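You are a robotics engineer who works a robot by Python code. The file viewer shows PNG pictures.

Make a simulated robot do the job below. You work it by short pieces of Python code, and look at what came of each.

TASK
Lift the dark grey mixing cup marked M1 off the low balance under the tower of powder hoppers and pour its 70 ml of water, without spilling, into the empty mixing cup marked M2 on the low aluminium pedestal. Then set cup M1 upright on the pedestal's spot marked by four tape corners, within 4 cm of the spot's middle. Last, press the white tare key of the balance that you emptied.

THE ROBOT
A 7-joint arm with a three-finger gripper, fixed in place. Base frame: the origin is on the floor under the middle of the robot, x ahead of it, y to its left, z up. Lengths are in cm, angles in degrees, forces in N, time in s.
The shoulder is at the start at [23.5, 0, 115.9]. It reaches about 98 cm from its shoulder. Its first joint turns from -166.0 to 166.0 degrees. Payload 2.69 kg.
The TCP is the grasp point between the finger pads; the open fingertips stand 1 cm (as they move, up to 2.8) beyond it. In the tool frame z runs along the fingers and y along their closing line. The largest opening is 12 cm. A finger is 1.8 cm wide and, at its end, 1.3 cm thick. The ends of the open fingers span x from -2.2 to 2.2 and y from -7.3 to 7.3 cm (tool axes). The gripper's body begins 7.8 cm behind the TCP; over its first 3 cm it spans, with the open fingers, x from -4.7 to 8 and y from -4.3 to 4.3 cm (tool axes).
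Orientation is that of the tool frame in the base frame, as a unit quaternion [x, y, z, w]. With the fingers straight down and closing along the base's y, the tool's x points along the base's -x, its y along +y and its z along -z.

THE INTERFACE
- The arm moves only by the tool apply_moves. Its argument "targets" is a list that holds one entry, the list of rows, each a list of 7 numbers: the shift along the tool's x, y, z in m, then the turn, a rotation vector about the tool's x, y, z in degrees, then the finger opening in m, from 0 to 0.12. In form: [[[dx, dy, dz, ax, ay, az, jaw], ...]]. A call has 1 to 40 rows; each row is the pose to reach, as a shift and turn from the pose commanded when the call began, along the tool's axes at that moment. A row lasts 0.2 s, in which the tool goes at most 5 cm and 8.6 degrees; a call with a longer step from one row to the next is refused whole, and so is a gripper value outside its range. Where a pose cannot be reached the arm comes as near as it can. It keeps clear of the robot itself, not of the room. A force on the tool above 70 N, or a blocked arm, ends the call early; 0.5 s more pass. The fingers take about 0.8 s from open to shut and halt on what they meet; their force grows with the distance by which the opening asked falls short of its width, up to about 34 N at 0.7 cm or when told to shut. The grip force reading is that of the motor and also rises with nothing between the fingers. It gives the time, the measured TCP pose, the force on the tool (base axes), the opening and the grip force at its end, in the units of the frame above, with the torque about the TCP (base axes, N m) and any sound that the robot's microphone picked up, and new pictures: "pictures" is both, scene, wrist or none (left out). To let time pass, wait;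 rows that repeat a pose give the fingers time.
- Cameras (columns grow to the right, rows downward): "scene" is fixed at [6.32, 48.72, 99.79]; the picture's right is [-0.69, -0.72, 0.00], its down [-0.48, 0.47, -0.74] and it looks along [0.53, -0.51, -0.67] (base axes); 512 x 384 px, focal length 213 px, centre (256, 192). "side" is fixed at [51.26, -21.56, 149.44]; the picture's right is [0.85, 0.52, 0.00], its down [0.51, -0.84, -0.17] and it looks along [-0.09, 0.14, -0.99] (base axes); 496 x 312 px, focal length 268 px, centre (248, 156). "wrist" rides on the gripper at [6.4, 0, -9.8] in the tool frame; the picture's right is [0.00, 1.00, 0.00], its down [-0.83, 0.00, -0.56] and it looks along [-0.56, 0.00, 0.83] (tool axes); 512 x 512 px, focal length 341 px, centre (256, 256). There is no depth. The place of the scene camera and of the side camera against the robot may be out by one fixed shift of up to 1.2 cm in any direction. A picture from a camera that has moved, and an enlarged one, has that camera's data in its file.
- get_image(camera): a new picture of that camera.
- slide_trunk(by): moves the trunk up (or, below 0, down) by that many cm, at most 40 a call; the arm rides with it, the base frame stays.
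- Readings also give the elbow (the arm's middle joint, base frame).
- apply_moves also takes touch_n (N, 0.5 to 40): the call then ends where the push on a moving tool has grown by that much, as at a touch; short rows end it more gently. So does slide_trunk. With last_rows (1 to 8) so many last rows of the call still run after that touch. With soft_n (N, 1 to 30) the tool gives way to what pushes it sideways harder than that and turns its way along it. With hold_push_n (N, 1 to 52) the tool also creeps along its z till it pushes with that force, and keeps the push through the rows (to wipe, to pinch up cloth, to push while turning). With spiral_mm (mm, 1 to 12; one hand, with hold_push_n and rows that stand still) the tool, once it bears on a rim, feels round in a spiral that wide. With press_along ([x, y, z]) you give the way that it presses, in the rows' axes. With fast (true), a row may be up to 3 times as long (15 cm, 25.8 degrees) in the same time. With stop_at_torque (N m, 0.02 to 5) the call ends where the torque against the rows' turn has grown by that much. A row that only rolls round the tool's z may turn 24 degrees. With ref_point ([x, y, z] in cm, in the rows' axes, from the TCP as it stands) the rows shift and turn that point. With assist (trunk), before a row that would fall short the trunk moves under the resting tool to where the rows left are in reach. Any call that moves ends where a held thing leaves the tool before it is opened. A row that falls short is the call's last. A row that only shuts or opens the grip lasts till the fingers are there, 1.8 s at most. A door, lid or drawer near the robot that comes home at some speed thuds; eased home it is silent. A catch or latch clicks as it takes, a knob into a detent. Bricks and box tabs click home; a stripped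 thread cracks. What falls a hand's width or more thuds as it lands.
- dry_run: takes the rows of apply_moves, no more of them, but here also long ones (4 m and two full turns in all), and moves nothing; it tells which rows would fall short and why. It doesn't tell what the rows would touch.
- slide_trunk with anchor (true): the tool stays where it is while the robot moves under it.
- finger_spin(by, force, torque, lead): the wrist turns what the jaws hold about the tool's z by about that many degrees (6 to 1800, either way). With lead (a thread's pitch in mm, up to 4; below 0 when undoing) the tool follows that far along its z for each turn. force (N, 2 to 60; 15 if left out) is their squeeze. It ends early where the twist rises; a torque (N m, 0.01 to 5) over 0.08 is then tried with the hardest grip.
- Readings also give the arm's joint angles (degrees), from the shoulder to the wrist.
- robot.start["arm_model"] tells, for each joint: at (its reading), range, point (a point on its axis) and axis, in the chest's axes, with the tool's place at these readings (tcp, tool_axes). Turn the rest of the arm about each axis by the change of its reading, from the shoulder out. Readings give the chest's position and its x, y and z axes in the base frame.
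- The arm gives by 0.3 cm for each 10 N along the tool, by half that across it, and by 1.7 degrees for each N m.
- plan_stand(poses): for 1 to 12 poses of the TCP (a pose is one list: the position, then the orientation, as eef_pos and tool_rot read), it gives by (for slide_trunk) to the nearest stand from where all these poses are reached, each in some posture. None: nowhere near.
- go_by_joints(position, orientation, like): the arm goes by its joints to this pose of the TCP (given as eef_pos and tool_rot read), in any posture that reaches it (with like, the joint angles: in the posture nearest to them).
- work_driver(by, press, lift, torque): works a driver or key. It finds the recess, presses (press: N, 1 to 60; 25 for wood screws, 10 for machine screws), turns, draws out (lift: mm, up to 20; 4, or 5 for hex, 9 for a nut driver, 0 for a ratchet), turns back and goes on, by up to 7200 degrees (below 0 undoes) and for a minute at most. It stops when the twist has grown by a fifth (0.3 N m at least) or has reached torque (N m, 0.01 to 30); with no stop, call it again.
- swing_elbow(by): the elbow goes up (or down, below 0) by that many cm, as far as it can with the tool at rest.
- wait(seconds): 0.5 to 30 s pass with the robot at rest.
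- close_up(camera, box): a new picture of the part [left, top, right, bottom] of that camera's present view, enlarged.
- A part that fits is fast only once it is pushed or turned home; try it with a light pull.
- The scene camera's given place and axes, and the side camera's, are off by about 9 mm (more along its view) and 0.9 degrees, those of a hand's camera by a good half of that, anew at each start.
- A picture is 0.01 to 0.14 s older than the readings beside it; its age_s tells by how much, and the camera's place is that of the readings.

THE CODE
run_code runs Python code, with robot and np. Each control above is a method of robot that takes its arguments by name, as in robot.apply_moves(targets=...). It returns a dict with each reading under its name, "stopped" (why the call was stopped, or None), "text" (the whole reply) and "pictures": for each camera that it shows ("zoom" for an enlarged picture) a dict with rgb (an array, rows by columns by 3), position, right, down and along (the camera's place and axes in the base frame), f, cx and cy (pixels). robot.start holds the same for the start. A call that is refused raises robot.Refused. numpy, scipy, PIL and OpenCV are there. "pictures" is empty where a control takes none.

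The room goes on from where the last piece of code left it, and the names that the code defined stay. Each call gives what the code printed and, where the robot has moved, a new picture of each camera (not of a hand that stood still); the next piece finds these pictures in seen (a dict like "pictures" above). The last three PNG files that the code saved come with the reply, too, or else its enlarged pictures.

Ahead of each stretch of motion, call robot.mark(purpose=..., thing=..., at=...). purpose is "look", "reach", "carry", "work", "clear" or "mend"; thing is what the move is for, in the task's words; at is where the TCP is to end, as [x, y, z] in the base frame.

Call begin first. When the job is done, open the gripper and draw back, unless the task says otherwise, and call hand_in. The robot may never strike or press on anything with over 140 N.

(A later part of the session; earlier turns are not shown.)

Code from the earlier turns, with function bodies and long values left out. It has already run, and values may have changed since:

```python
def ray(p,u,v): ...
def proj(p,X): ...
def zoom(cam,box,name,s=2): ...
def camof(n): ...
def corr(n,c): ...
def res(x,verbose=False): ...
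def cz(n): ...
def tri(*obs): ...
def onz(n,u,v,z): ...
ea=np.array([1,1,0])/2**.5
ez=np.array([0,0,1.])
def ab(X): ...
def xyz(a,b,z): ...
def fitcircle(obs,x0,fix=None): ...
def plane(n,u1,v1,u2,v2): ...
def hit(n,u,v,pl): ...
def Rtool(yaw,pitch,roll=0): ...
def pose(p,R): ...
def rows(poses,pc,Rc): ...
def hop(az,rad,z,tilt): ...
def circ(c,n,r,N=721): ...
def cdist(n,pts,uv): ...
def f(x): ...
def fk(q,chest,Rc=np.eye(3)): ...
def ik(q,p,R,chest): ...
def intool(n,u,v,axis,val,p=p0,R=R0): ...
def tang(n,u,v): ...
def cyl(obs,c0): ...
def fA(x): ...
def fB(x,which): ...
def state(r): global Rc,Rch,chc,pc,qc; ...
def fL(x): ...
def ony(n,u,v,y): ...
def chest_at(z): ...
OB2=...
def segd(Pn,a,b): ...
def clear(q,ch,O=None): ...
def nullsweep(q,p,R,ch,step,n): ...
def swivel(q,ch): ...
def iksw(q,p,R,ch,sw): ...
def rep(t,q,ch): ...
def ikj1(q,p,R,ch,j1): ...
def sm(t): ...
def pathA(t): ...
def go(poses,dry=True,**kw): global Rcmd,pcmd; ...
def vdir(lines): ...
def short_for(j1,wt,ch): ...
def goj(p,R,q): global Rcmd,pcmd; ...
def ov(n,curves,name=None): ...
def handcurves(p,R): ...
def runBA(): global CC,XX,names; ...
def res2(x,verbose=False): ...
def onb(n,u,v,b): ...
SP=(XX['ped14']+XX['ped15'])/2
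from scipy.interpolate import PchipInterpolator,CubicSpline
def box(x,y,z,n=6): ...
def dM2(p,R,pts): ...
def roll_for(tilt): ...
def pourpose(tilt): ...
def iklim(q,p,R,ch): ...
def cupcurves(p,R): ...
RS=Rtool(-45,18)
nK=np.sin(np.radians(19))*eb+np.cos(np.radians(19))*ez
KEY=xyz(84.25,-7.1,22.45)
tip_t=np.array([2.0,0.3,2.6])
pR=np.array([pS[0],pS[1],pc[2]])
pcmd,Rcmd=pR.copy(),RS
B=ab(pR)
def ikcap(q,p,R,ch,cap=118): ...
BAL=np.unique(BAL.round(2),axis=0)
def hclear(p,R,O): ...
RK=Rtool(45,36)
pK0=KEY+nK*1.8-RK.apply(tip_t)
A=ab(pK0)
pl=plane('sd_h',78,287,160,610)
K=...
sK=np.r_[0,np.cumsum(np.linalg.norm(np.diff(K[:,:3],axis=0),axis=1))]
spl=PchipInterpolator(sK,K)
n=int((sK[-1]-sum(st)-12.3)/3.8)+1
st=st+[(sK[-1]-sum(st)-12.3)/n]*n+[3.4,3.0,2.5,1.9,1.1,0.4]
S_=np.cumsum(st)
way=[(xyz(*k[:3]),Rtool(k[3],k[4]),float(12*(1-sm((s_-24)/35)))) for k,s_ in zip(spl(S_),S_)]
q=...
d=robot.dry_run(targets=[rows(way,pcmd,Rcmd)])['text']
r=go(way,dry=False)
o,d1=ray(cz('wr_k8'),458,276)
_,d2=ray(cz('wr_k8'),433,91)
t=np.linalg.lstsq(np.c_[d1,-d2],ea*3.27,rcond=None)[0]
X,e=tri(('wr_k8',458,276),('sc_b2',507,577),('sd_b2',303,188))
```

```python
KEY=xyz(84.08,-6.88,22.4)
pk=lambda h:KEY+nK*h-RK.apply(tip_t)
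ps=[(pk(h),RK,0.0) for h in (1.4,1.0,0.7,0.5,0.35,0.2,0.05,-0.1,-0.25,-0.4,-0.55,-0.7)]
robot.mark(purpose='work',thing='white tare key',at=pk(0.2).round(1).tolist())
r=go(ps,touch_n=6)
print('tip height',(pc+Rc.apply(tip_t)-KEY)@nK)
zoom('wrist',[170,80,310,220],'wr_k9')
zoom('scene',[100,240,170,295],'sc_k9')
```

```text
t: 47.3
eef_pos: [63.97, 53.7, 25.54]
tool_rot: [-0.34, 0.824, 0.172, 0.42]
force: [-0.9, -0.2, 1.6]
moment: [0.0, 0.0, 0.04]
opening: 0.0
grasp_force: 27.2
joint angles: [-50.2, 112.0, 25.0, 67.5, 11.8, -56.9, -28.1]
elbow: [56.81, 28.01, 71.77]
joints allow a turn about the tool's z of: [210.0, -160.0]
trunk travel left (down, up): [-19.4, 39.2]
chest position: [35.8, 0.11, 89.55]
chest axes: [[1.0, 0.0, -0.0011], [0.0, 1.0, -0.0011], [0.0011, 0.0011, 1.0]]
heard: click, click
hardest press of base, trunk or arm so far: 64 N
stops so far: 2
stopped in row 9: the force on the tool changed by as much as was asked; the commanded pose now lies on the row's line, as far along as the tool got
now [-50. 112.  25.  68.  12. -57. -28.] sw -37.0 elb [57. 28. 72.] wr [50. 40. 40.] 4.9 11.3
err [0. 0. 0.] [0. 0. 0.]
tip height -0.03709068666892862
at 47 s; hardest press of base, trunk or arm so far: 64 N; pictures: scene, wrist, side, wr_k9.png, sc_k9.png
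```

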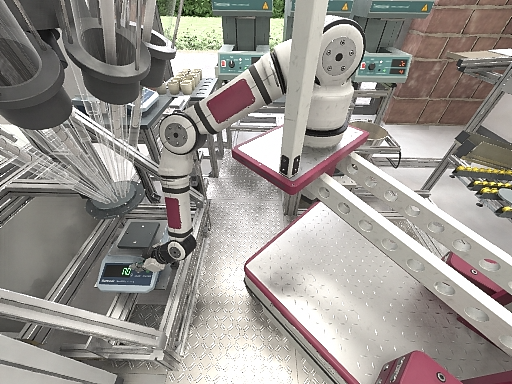

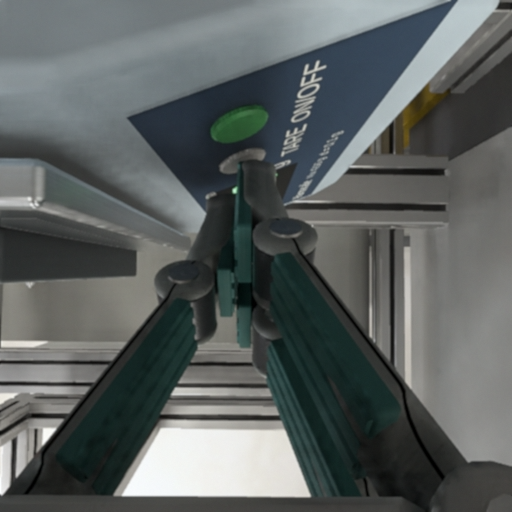

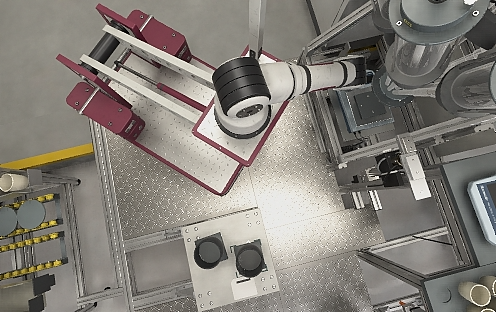

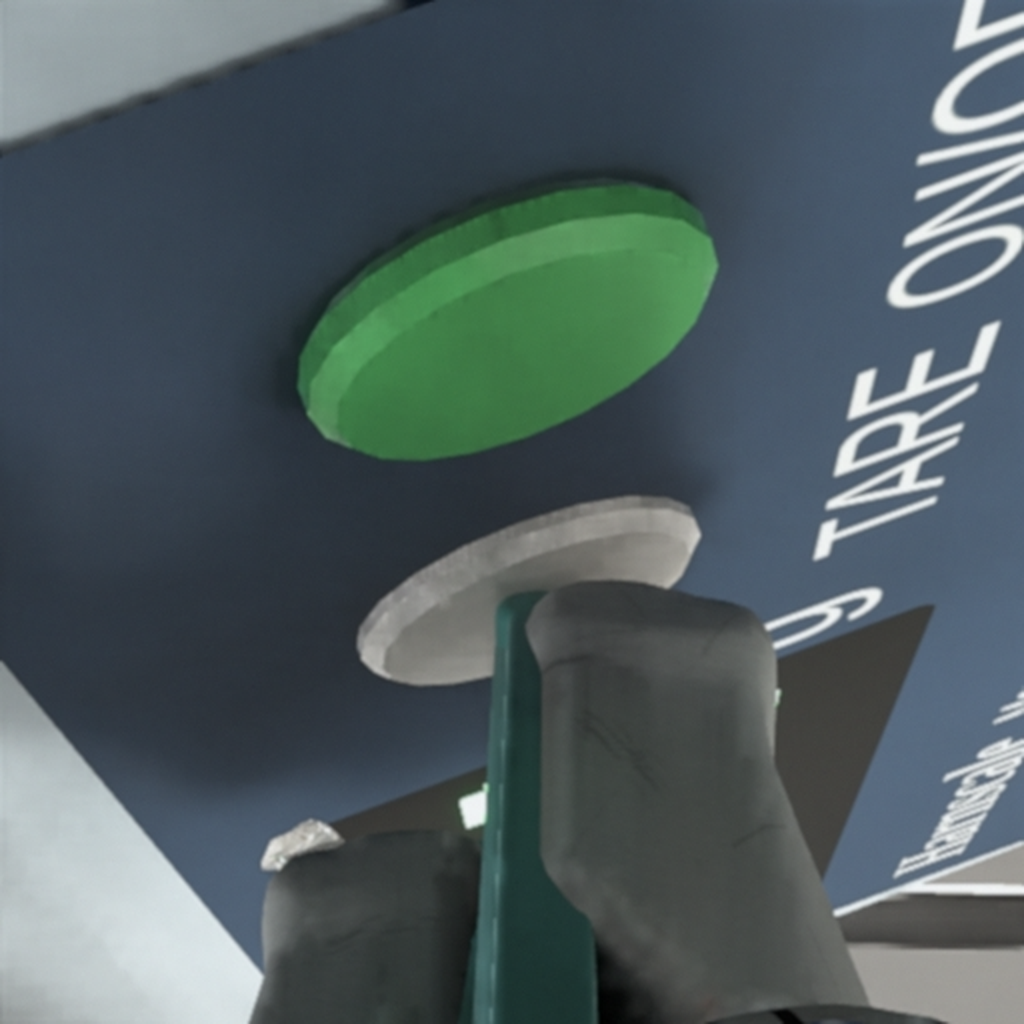

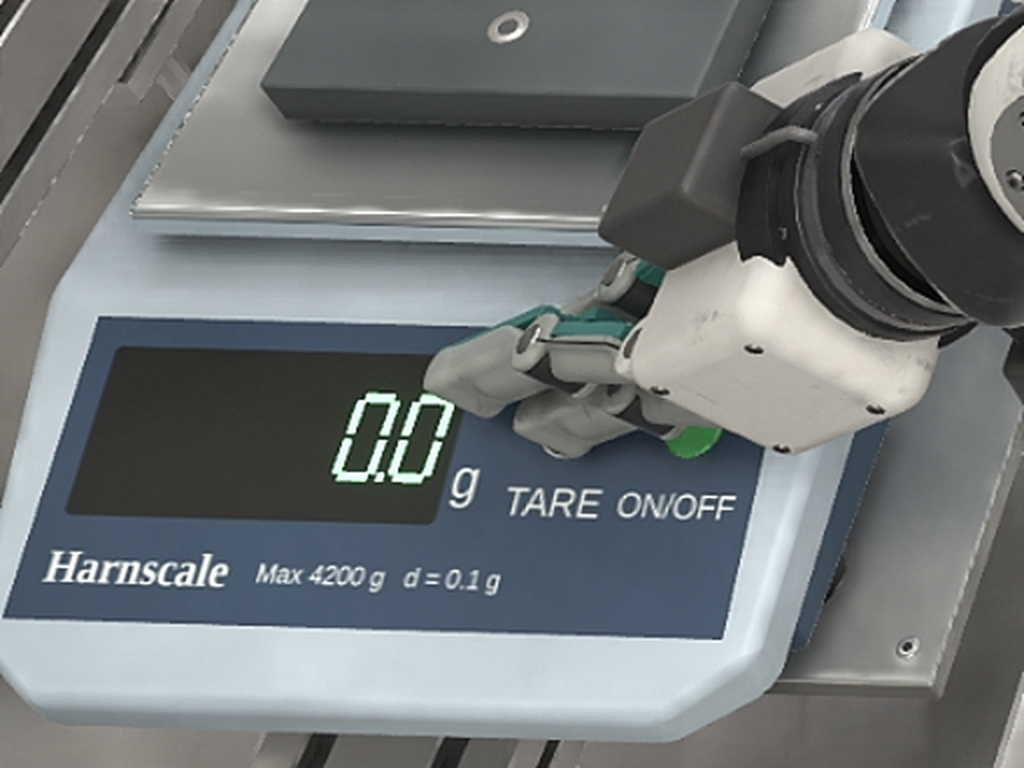

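```python
A0=ab(pc);A1=ab(pk(1.7))
K=np.array([[A0[0],A0[1],A0[2],45,36],[A1[0]-0.3,A1[1],A1[2],45,35.6],[78,-6.5,29.0,45,30.5],[72,-7,30.6,45,26],[64,-8,32,45,22]])
sK=np.r_[0,np.cumsum(np.linalg.norm(np.diff(K[:,:3],axis=0),axis=1))];spl=PchipInterpolator(sK,K)
S_=sK[-1]*np.array([0.03,0.085,0.18,0.3,0.43,0.56,0.69,0.81,0.91,0.97,1])
out=[(xyz(*k[:3]),Rtool(k[3],k[4]),float(12*np.clip((s_/sK[-1]-0.43)/0.5,0,1))) for k,s_ in zip(spl(S_),S_)]
q=qc;o=[]
for p,R,j in out:
    q=ikcap(q,p,R,chc);o.append([ab(p)[0],j,q[1],q[5],clear(q,chc),clear(q,chc,OB2),hclear(p,R,BAL)])
o=np.array(o);print(o.round(1))
assert o[:,4].min()>2.3
robot.mark(purpose='clear',thing='white tare key',at=out[-1][0].round(1).tolist())
r=go(out)
zoom('side',[185,220,285,300],'sd_end')
zoom('scene',[80,180,220,300],'sc_end')
zoom('side',[120,130,380,312],'sd_end2')
c=(onz('sd_end',484,211,27.75)+onz('sd_end',739,375,27.75))/2;print('M1 off the spot middle',np.linalg.norm((c-SP)[:2]).round(2))
```

```text
[[  83.1    0.   111.5  -57.3    4.6   11.4    1. ]
 [  82.8    0.   110.3  -59.     3.7   11.7    1.8]
 [  81.4    0.   109.6  -63.7    3.3   12.9    2.9]
 [  78.6    0.   110.   -71.6    3.6   14.9    3.4]
 [  75.9    0.   110.4  -78.5    3.9   16.     3.9]
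 [  73.2    3.1  111.1  -84.9    4.3   17.3    4.9]
 [  70.5    6.2  112.2  -90.8    5.    18.6    6.4]
 [  68.     9.1  113.4  -96.     5.8   19.3    6.8]
 [  65.9   11.5  114.5 -100.2    6.6   19.9    7.1]
 [  64.6   12.   115.3 -102.5    7.2   20.3    7.3]
 [  64.    12.   115.7 -103.7    7.4   20.6    7.4]]
t: 49.8
eef_pos: [50.78, 39.69, 32.13]
tool_rot: [-0.32, 0.766, 0.217, 0.513]
force: [-0.6, 0.3, 0.8]
moment: [0.03, 0.01, 0.0]
opening: 11.97
grasp_force: 0.0
joint angles: [-59.6, 112.7, 18.6, 98.7, 12.6, -102.5, -10.6]
elbow: [52.45, 30.36, 71.31]
joints allow a turn about the tool's z of: [190.0, -110.0]
trunk travel left (down, up): [-19.4, 39.2]
chest position: [35.79, 0.1, 89.58]
chest axes: [[1.0, -0.0001, -0.001], [0.0001, 1.0, -0.001], [0.001, 0.001, 1.0]]
hardest press of base, trunk or arm so far: 64 N
stops so far: 2
now [ -60.  113.   19.   99.   13. -102.  -11.] sw -41.4 elb [52. 31. 71.] wr [36. 24. 41.] 6.2 21.8
err [-0.13  0.09  0.13] [-0.03  0.36  0.51]
M1 off the spot middle 0.85
at 50 s; hardest press of base, trunk or arm so far: 64 N; pictures: scene, wrist, side, sd_end.png, sc_end.png, sd_end2.png
```

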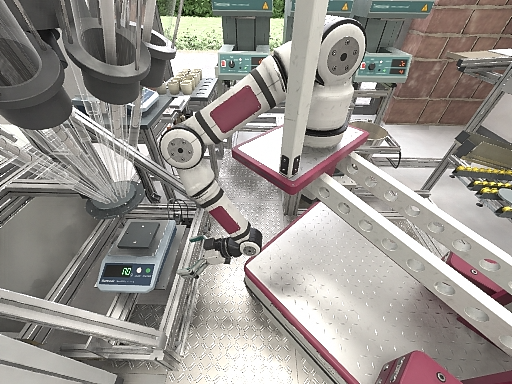

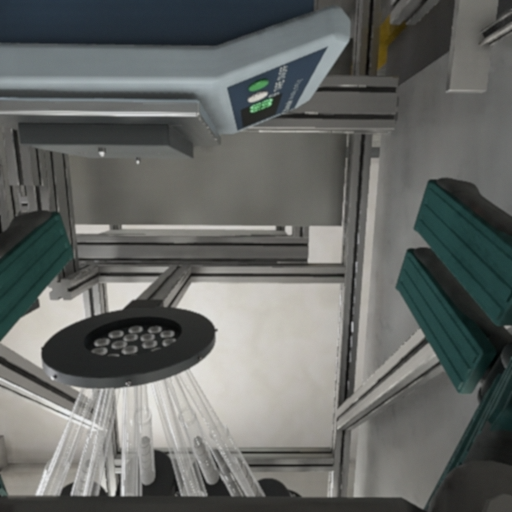

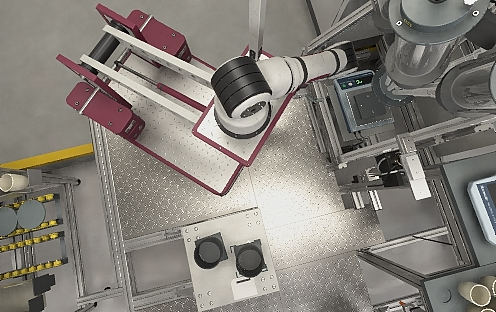

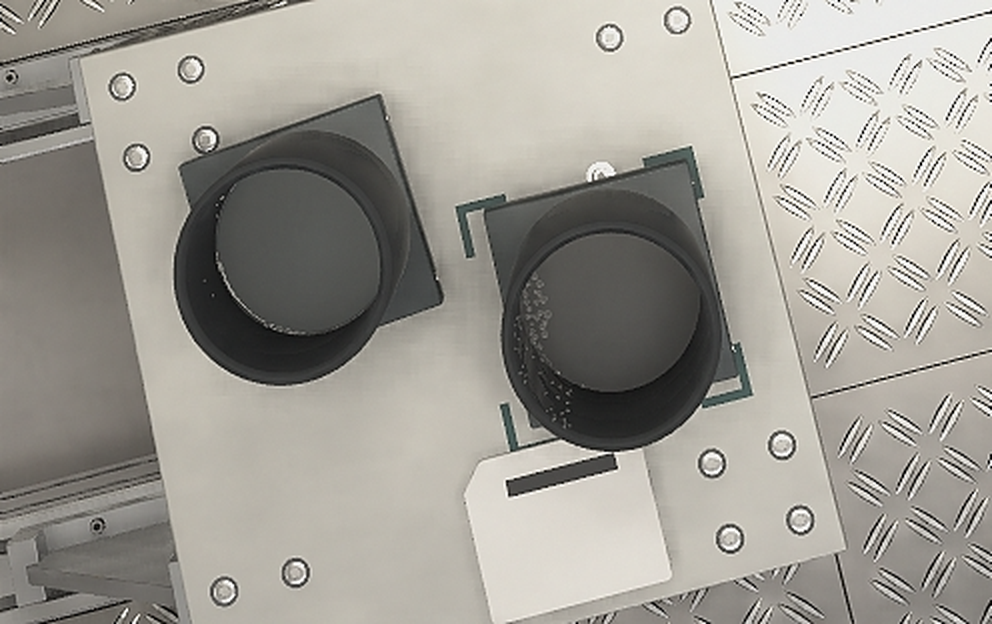

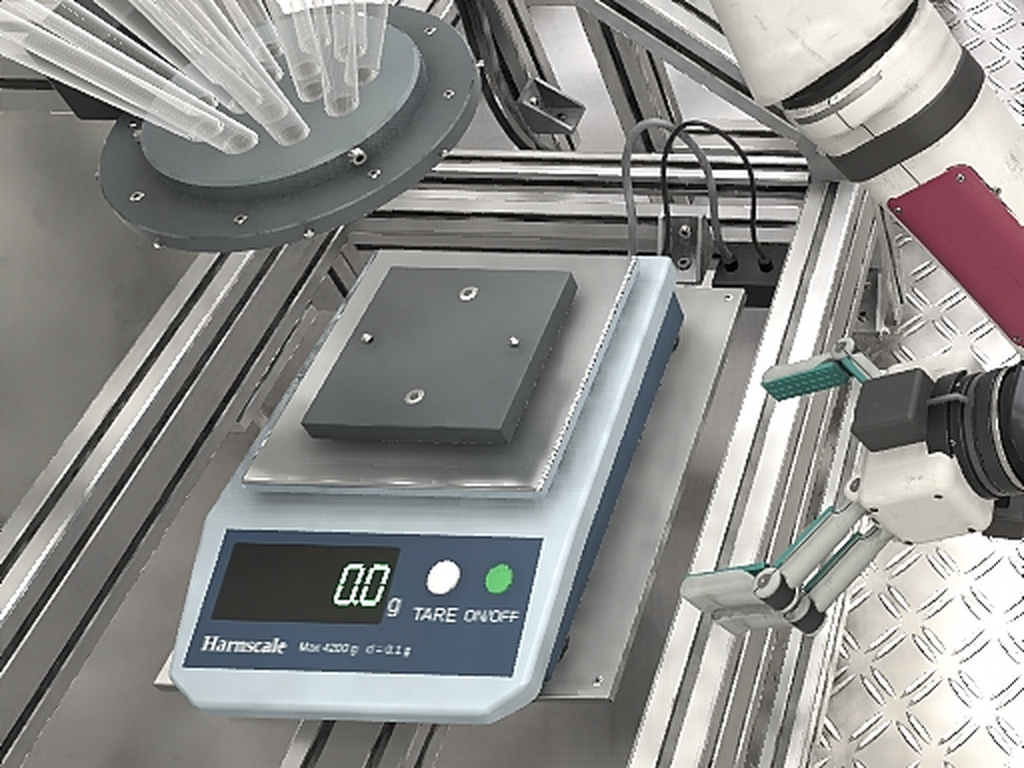

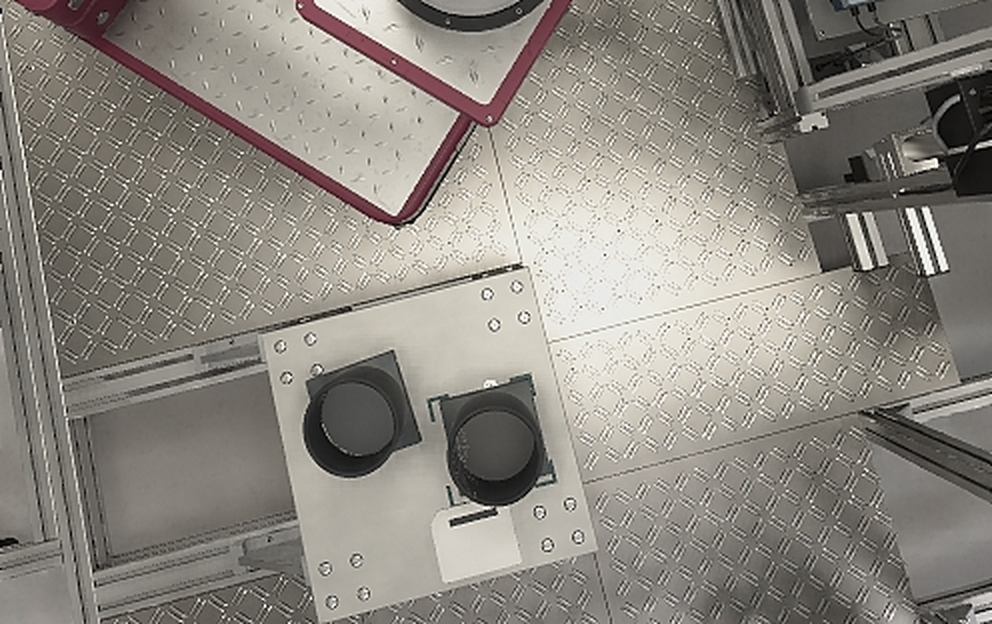

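Request:
hand_in()

```text
Handed in.
```

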